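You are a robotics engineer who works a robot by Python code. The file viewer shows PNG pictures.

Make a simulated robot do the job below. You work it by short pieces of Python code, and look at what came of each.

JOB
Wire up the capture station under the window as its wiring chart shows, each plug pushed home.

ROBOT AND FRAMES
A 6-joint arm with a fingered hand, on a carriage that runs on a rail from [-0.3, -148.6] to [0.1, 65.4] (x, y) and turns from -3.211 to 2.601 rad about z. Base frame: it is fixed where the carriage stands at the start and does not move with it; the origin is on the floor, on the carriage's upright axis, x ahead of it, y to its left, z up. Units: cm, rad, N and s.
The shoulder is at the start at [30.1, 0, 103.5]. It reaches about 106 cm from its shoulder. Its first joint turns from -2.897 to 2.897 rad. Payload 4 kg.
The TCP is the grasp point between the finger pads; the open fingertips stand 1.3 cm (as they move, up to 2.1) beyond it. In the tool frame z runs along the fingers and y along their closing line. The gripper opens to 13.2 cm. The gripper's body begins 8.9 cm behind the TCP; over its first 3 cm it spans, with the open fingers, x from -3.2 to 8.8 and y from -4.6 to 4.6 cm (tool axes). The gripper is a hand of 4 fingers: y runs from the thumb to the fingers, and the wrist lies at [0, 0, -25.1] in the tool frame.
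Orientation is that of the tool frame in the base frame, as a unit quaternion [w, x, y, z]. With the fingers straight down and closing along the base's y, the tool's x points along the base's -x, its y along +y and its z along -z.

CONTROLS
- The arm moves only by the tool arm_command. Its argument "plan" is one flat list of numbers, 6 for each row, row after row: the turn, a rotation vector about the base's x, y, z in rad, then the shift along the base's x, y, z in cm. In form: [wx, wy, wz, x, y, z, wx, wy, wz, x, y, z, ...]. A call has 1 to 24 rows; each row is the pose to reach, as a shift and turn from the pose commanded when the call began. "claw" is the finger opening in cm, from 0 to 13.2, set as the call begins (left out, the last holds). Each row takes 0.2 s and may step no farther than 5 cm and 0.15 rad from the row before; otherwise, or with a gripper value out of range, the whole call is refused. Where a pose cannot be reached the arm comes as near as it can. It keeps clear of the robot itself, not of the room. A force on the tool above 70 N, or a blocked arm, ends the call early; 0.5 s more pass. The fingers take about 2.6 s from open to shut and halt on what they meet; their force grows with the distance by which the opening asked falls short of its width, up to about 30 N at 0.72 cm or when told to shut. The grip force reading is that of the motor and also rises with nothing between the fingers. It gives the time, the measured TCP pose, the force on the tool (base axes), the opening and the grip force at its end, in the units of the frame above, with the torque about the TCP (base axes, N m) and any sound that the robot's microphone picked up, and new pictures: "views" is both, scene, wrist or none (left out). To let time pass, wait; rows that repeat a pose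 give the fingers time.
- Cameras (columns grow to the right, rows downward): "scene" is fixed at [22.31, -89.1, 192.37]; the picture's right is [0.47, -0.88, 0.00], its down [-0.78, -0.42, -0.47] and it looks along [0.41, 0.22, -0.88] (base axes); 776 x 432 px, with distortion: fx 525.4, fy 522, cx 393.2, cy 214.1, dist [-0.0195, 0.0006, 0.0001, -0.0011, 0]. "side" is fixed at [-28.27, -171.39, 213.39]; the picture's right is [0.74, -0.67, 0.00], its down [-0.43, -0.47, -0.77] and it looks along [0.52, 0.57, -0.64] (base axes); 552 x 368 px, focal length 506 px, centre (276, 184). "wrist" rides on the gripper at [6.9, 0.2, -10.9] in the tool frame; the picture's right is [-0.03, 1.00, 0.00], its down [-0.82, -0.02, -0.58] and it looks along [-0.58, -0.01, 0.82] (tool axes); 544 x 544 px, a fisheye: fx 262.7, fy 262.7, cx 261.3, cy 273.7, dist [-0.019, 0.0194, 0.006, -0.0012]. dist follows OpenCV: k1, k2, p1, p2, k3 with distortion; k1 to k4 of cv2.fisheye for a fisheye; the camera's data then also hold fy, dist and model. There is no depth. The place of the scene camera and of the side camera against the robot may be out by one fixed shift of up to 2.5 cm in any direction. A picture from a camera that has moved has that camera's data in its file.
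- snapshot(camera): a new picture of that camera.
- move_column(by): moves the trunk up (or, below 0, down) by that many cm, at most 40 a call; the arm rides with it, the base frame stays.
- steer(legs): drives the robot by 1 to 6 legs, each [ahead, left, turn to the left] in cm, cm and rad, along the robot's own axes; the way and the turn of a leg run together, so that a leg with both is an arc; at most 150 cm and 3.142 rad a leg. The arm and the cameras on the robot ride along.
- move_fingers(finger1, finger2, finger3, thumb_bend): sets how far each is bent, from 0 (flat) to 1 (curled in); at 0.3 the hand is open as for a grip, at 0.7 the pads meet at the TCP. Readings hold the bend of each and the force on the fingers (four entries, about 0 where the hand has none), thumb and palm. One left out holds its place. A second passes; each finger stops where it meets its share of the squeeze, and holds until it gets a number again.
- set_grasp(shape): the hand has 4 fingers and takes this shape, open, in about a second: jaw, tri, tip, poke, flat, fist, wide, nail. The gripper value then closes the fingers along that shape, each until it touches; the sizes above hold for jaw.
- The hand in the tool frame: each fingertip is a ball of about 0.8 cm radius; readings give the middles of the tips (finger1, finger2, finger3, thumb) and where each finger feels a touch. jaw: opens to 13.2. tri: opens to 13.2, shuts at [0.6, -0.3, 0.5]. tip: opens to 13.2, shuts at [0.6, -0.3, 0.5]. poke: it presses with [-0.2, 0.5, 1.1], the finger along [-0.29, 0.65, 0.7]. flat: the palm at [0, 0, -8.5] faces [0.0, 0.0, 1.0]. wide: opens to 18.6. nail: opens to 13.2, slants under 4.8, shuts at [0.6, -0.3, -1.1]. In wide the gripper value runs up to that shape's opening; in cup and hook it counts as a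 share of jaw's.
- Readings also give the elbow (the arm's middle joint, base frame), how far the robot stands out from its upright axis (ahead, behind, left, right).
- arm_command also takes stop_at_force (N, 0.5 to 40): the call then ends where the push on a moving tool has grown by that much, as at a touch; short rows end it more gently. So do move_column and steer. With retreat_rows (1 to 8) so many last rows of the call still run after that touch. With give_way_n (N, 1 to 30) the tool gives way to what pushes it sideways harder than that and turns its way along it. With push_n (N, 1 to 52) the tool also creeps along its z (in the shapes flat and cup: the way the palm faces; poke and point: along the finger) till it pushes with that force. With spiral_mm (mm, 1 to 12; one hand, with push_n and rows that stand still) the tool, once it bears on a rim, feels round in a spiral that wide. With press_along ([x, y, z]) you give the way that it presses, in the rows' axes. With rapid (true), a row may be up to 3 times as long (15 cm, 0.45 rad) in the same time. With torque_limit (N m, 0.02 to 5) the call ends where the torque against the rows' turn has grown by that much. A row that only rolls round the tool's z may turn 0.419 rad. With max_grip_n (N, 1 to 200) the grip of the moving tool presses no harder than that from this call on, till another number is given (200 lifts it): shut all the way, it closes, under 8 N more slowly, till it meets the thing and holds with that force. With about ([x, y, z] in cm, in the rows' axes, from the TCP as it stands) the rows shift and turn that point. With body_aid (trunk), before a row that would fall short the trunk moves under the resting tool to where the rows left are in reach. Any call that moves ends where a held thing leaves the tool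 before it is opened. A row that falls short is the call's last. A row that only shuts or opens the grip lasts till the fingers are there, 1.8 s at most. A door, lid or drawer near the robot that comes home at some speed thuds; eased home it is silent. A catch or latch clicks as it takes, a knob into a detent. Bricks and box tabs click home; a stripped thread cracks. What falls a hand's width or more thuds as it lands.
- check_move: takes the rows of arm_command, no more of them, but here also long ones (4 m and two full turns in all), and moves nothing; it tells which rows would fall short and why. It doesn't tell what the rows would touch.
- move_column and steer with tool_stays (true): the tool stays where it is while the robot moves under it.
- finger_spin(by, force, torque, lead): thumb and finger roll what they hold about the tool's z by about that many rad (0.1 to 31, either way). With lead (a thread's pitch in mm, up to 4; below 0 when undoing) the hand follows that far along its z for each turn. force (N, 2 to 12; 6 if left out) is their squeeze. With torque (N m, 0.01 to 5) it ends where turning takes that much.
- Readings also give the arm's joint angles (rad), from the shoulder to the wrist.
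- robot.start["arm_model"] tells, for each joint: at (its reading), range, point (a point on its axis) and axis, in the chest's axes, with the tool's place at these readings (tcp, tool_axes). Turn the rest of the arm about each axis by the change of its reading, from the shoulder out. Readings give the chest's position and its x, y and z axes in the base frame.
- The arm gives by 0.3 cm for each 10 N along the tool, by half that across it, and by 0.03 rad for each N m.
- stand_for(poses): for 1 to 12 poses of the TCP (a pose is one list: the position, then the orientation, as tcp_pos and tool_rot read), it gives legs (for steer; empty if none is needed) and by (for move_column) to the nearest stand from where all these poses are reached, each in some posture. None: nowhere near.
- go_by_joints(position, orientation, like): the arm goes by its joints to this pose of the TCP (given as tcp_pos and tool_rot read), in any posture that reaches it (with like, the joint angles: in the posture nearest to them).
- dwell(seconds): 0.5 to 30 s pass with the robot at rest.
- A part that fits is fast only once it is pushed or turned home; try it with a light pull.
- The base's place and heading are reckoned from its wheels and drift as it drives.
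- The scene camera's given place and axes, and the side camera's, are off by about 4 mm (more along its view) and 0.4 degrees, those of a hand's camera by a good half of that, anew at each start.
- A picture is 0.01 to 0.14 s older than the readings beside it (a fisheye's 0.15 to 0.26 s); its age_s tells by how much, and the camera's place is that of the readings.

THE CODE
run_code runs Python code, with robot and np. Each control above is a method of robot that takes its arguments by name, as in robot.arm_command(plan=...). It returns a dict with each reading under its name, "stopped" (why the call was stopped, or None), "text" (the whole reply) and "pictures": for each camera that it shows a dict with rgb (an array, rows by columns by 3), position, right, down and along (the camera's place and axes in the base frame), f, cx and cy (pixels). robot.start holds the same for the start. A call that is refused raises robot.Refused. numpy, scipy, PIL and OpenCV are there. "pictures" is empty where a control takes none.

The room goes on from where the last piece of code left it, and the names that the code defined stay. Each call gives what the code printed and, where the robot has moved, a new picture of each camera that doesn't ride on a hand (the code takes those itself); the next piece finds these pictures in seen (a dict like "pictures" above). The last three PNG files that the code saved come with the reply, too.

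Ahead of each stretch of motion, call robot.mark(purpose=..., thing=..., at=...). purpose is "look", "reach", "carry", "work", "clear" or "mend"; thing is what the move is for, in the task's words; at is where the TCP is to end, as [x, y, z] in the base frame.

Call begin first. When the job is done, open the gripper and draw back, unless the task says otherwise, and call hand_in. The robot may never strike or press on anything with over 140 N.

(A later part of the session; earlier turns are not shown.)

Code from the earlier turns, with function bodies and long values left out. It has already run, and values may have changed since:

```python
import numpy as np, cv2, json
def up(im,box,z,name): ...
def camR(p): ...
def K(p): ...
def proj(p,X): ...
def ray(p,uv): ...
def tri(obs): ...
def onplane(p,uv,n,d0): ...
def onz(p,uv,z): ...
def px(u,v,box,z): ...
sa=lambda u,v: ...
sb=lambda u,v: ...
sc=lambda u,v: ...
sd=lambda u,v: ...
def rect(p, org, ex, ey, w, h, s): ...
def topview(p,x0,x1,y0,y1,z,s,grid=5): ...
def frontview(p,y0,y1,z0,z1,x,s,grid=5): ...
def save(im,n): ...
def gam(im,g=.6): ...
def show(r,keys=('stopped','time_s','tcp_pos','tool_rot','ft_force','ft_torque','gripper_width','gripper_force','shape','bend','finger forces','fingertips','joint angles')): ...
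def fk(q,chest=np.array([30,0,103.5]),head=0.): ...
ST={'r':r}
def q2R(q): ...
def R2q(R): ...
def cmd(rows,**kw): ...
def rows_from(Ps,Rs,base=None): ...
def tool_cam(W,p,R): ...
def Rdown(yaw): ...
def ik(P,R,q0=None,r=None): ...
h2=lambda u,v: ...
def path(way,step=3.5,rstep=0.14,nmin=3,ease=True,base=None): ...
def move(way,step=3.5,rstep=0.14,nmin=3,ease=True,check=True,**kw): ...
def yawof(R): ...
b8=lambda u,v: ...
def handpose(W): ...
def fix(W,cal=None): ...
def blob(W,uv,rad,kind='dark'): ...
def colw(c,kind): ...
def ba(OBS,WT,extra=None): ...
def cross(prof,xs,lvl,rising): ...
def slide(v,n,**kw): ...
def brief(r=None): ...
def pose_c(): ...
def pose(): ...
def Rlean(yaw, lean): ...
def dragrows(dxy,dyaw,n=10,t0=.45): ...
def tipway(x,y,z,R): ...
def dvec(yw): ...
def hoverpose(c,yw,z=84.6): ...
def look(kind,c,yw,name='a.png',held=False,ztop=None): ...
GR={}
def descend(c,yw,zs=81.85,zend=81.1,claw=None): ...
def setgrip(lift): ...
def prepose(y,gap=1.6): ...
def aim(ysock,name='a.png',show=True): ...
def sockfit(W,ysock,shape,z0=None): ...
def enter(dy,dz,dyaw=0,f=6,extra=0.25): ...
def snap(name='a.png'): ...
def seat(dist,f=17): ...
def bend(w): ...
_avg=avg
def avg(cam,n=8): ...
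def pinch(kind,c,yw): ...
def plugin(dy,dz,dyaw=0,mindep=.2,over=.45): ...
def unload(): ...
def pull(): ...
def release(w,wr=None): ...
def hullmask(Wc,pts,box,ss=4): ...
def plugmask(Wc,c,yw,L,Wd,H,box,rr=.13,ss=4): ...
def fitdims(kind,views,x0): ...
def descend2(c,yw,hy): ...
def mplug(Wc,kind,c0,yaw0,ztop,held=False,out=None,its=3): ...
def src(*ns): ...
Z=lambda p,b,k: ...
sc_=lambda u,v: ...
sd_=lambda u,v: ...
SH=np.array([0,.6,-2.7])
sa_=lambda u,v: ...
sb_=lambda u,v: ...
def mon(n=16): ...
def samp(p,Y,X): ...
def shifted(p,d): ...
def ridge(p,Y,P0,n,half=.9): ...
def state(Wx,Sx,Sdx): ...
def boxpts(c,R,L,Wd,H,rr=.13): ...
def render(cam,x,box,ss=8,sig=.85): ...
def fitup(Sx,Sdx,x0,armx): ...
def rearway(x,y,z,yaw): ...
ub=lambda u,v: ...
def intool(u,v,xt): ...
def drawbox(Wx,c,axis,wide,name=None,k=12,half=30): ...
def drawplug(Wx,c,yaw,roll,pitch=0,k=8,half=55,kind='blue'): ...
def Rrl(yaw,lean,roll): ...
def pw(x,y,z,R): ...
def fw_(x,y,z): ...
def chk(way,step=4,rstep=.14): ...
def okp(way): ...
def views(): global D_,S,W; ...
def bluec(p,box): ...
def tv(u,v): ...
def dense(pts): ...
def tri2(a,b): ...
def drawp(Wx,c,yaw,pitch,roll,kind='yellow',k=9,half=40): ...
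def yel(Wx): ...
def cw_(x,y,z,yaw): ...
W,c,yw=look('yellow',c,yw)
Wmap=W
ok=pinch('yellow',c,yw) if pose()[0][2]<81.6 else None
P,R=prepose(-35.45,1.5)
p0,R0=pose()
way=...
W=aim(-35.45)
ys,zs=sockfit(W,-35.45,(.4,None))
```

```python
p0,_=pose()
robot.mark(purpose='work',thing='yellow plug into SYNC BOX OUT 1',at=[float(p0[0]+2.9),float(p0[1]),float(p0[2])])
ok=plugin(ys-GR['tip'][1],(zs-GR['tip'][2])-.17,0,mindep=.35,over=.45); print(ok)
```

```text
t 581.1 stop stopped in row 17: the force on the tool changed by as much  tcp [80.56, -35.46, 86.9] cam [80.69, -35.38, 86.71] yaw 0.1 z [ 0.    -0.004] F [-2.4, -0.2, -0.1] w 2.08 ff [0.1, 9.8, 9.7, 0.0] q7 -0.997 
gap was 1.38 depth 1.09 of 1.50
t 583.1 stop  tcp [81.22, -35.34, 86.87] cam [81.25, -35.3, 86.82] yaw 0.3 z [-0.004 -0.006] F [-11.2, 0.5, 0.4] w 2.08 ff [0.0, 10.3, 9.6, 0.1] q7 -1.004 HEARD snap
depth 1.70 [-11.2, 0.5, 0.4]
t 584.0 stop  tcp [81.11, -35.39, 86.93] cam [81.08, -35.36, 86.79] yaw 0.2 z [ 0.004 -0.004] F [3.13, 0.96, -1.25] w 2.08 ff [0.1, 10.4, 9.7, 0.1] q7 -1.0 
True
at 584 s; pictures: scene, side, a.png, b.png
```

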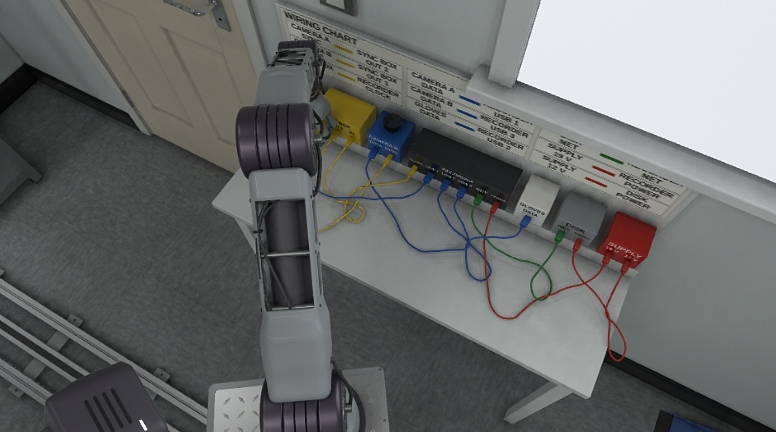

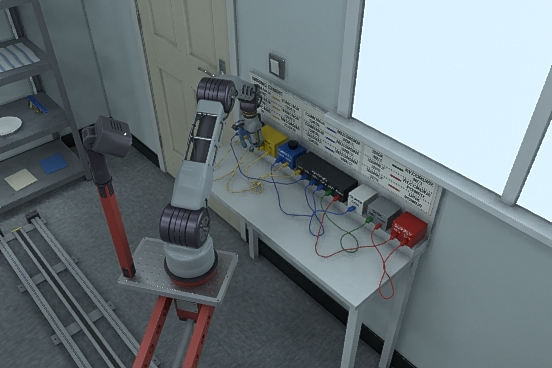

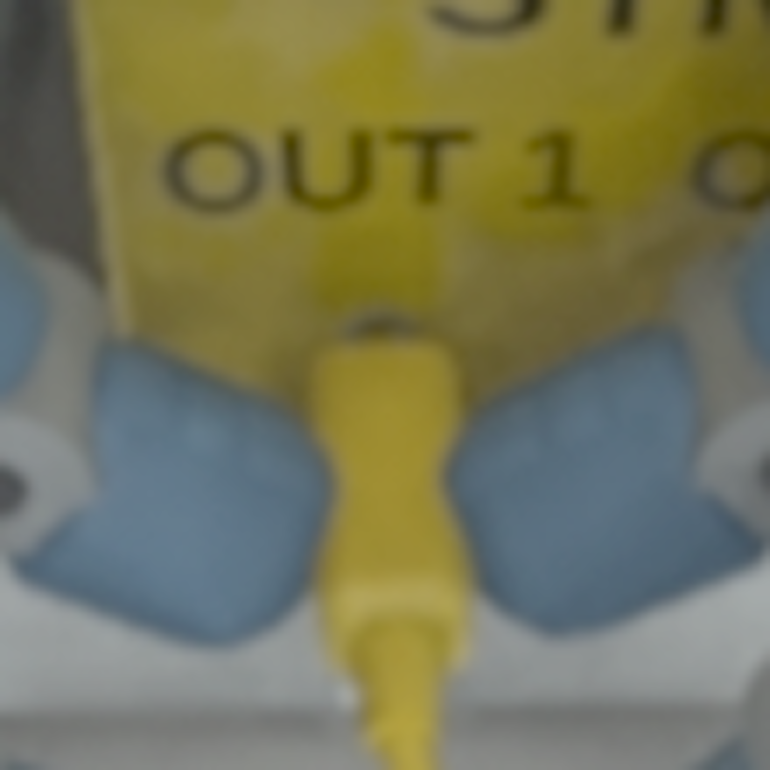

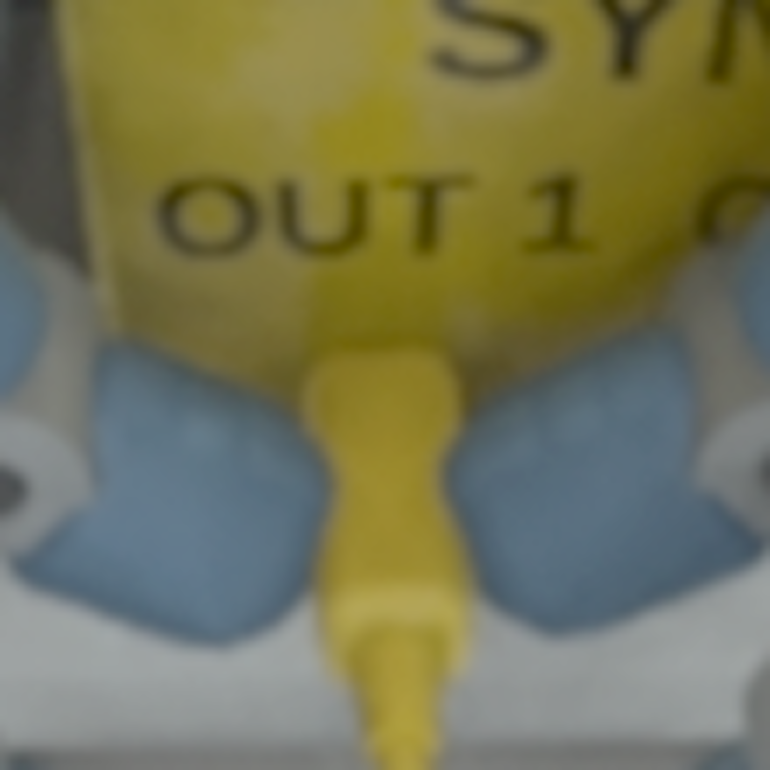

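```python
p0,R0=pose(); P=np.array([69.0,-52,103.0]); R=Rdown(0)
robot.mark(purpose='clear',thing='yellow plug in SYNC BOX OUT 1',at=[float(v) for v in P])
release(1.95)
move([(p0+[-.3,0,2],R0),(p0+[-2.6,-.6,5.0],R0)],step=1.6,ease=False); brief()
move([(np.array([73,-43,98.]),R),(P,R)],step=2.2,claw=13.2); brief()
ST['r']=robot.dwell(seconds=1.0); brief()
W=avg('wrist',16); S=_avg('scene',16); D_=_avg('side',8)
save(cv2.resize(gam(W['rgb'],.7)[::-1,::-1],None,fx=2,fy=2,interpolation=cv2.INTER_CUBIC),'a.png')
save(np.vstack([gam(topview(fix(W),78,88,y0,y0+32,86.62,45,grid=2),.65) for y0 in (-52,-82)]),'b.png')
save(np.vstack([gam(topview(shifted(S,SH),78,88,y0,y0+40,86.62,36,grid=2),.65) for y0 in (-60,-94,-128)]),'c.png')
```

```text
t 585.1 stop  tcp [80.78, -35.35, 86.89] cam [81.02, -35.42, 86.76] yaw 0.2 z [ 0.002 -0.004] F [0.7, 0.0, -0.35] w 2.08 ff [0.0, 0.1, 0.0, 0.1] q7 -0.998 
[[1.79, 1.7, 0.54], [-1.76, 1.86, 0.43], [-1.83, -1.82, 0.59], [1.81, -1.8, 0.46]]
t 586.4 stop  tcp [78.54, -36.02, 91.98] cam [78.59, -35.99, 91.84] yaw 0.2 z [ 0.004 -0.004] F [0.7, 0.3, -0.6] w 2.08 ff [0.1, 0.0, 0.1, 0.1] q7 -0.986 
t 588.8 stop  tcp [68.91, -51.92, 103.01] cam [69.08, -52.01, 102.98] yaw -0.3 z [0.006 0.002] F [1.0, 0.3, -0.3] w 13.22 ff [0.0, 0.1, 0.0, 0.0] q7 -1.148 
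t 589.8 stop  tcp [68.92, -51.89, 103.0] cam [69.1, -51.99, 102.96] yaw -0.3 z [ 0.004 -0.   ] F [-0.32, 0.07, -0.15] w 13.22 ff [0.0, 0.0, 0.0, 0.0] q7 -1.147
at 590 s; pictures: scene, side, a.png, b.png, c.png
```

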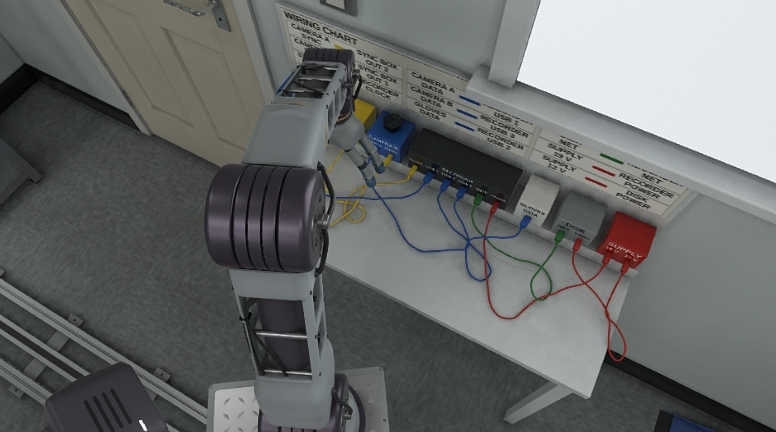

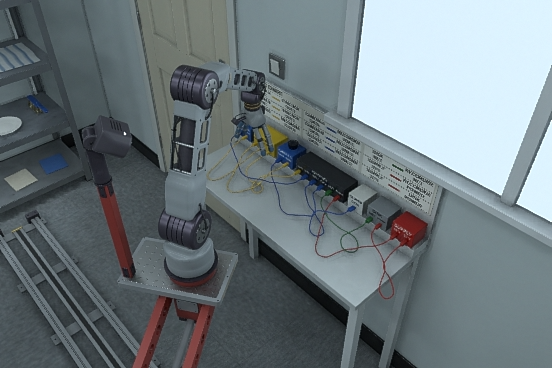

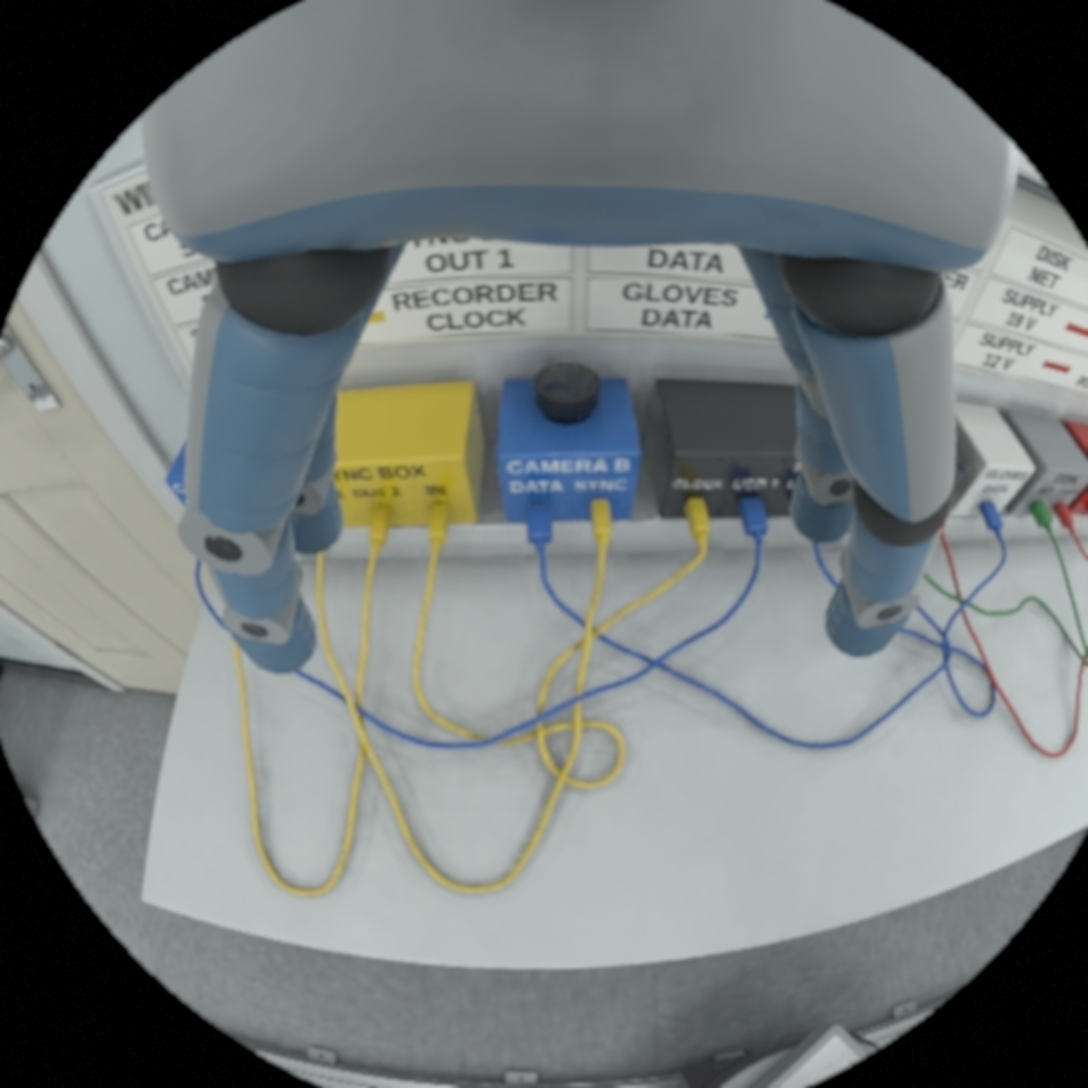

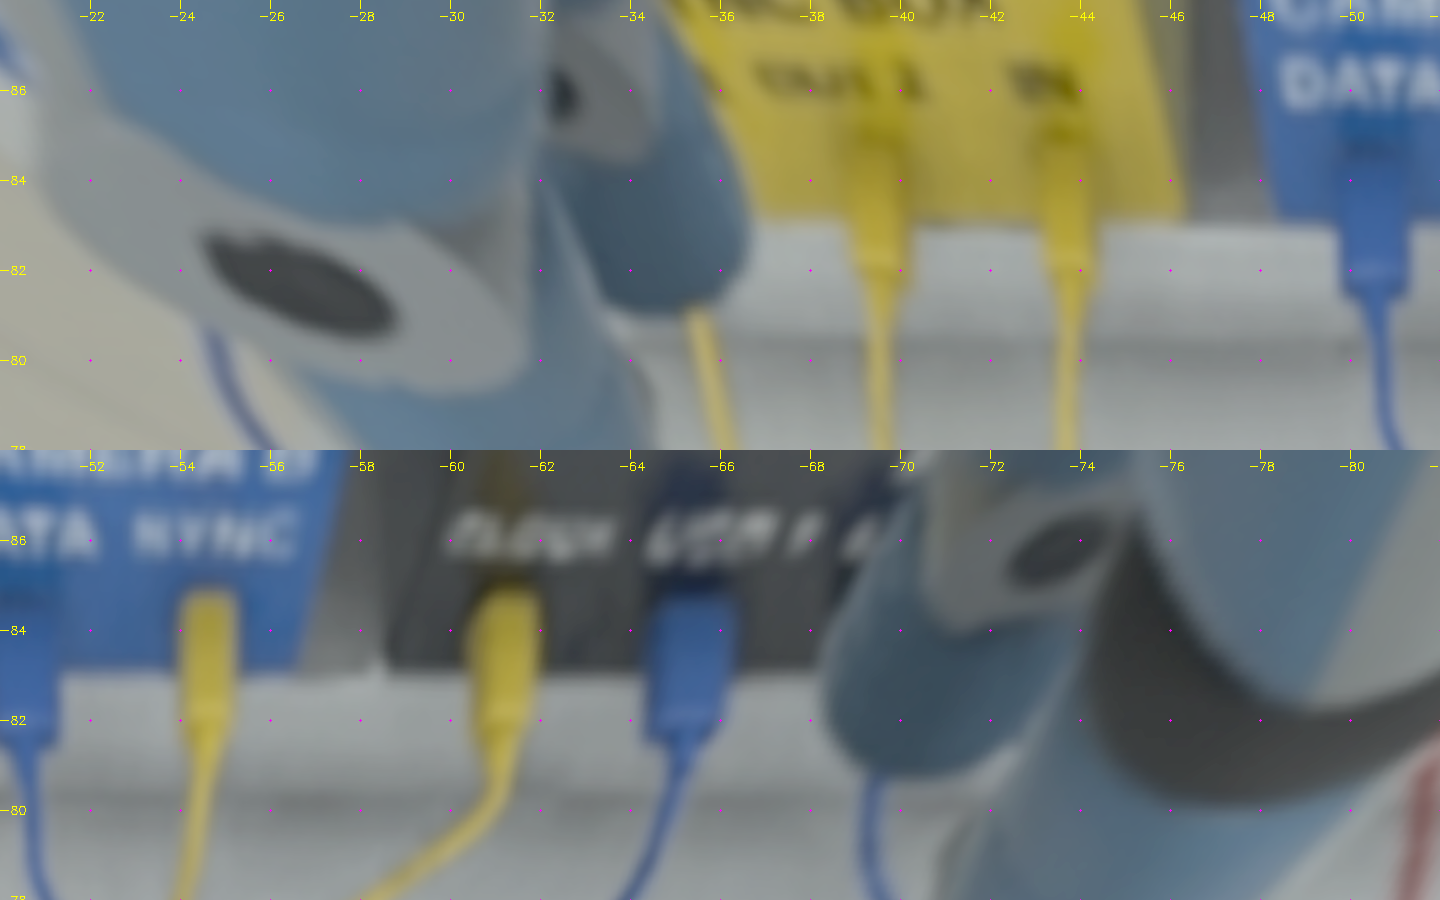

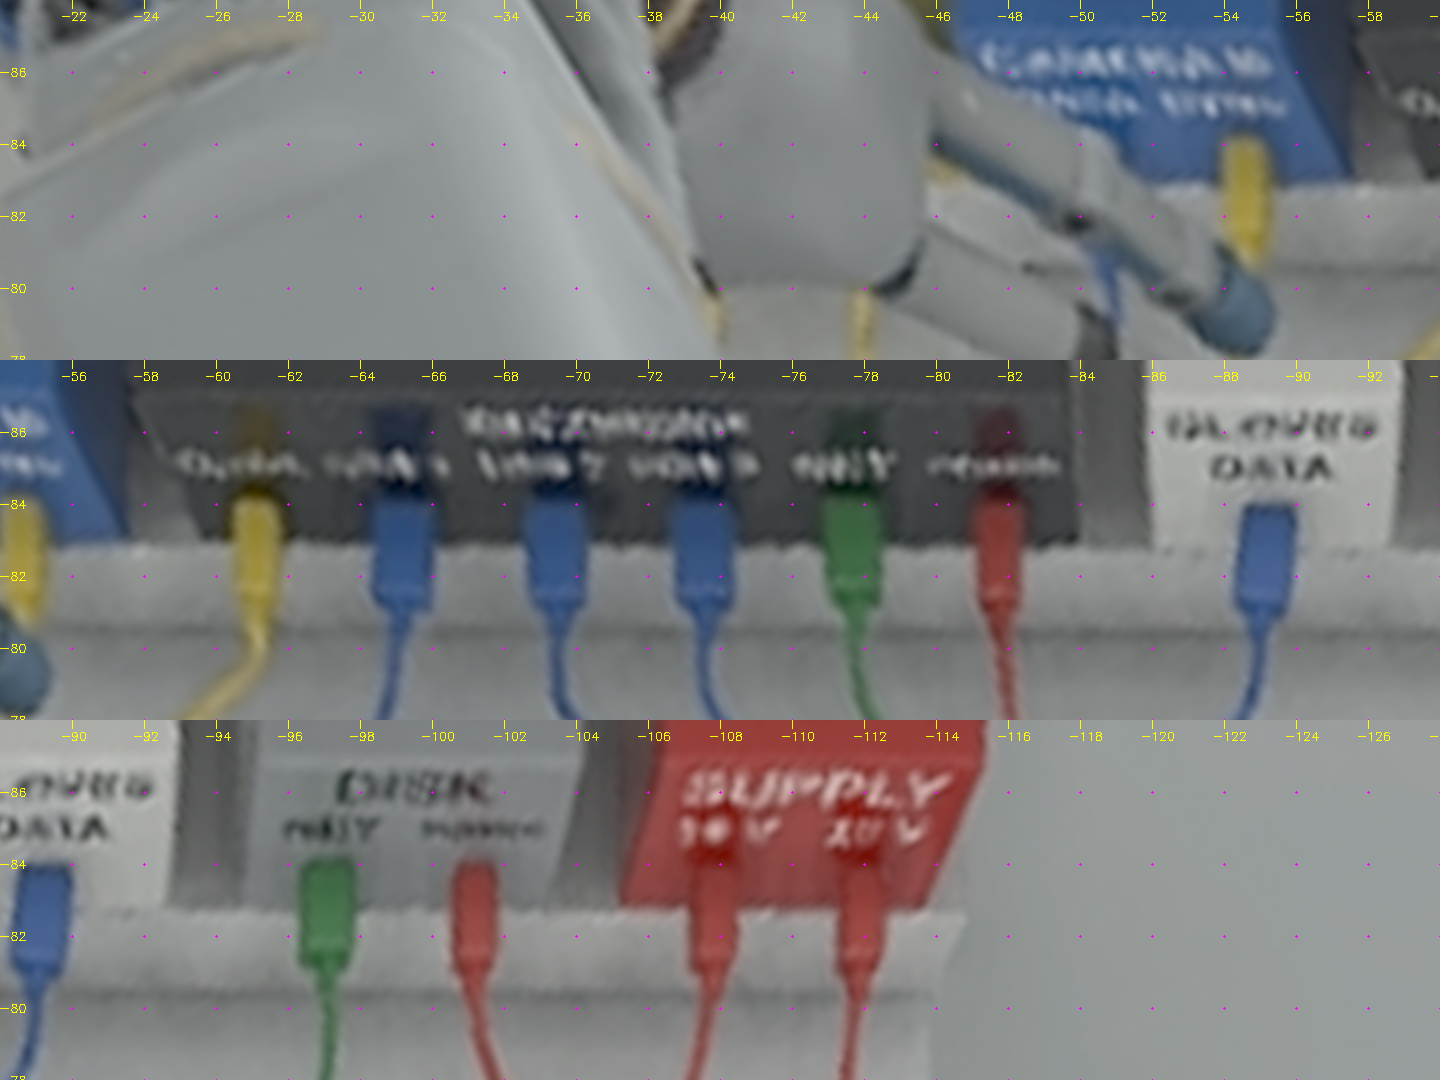

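```python
D_=_avg('side',16)
save(Z(D_,(205,100,325,215),9),'a.png')
save(Z(S,(380,40,720,375),3),'b.png')
print(ST['r']['gripper_width'],ST['r']['finger forces'])
```

```text
13.22 [0.0, 0.0, 0.0, 0.0, 0.0, 0.0]
at 590 s; pictures: a.png, b.png
```

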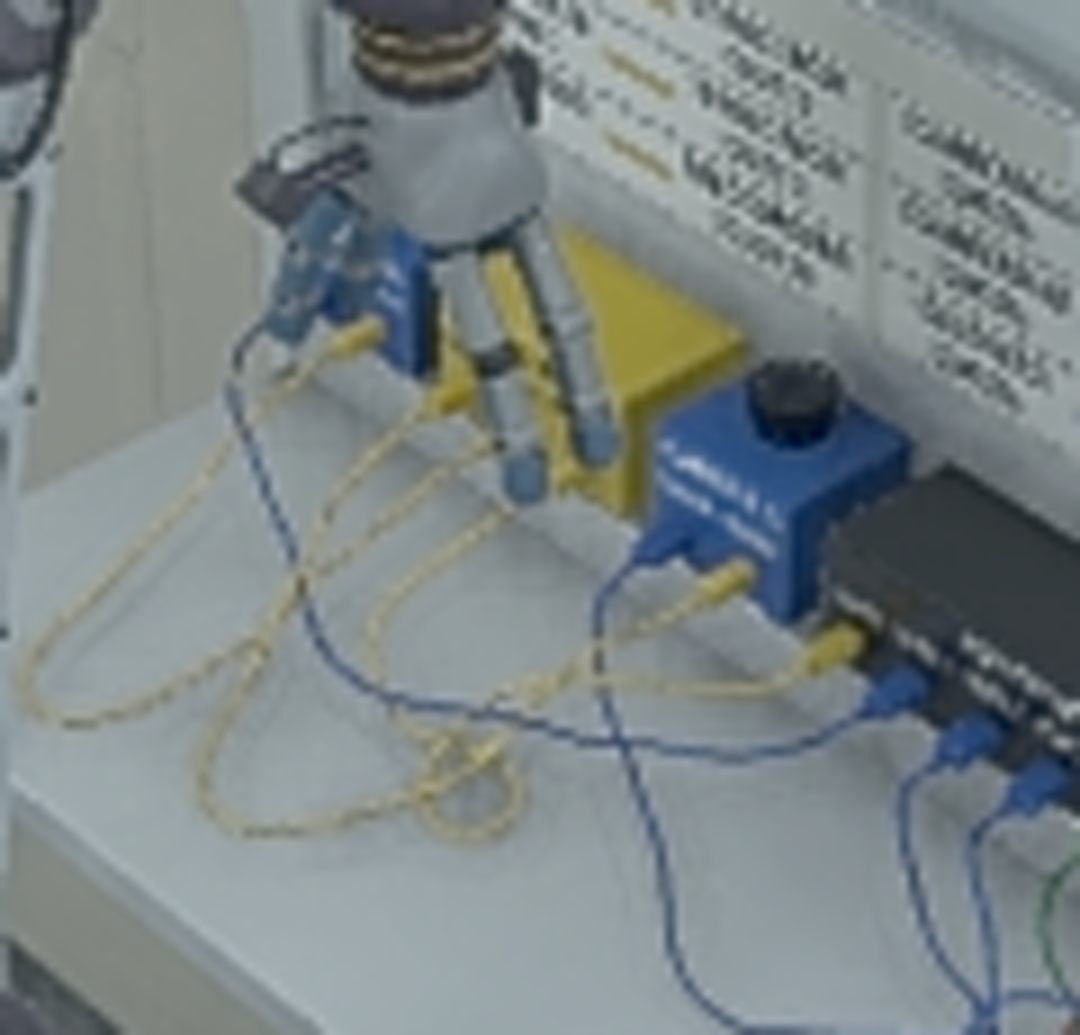

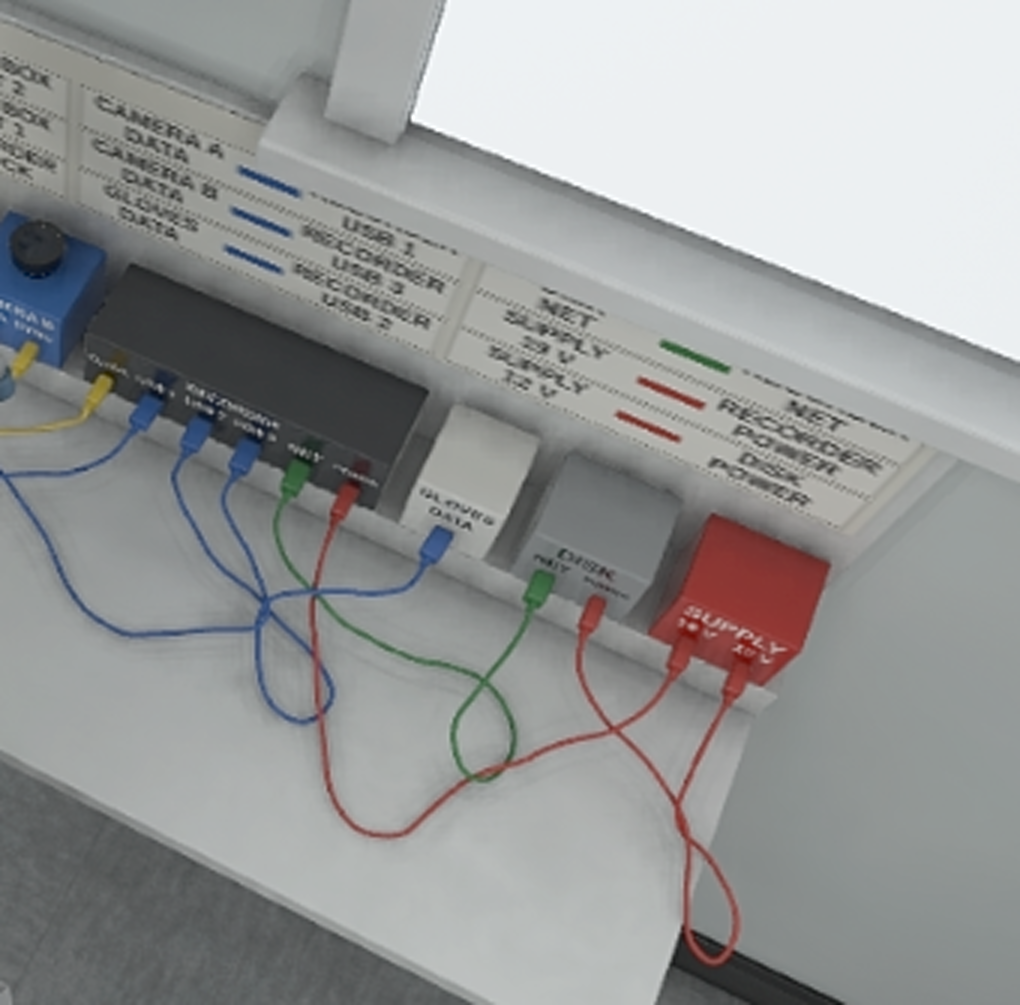

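Request:
hand_in()

```text
Handed in.
```

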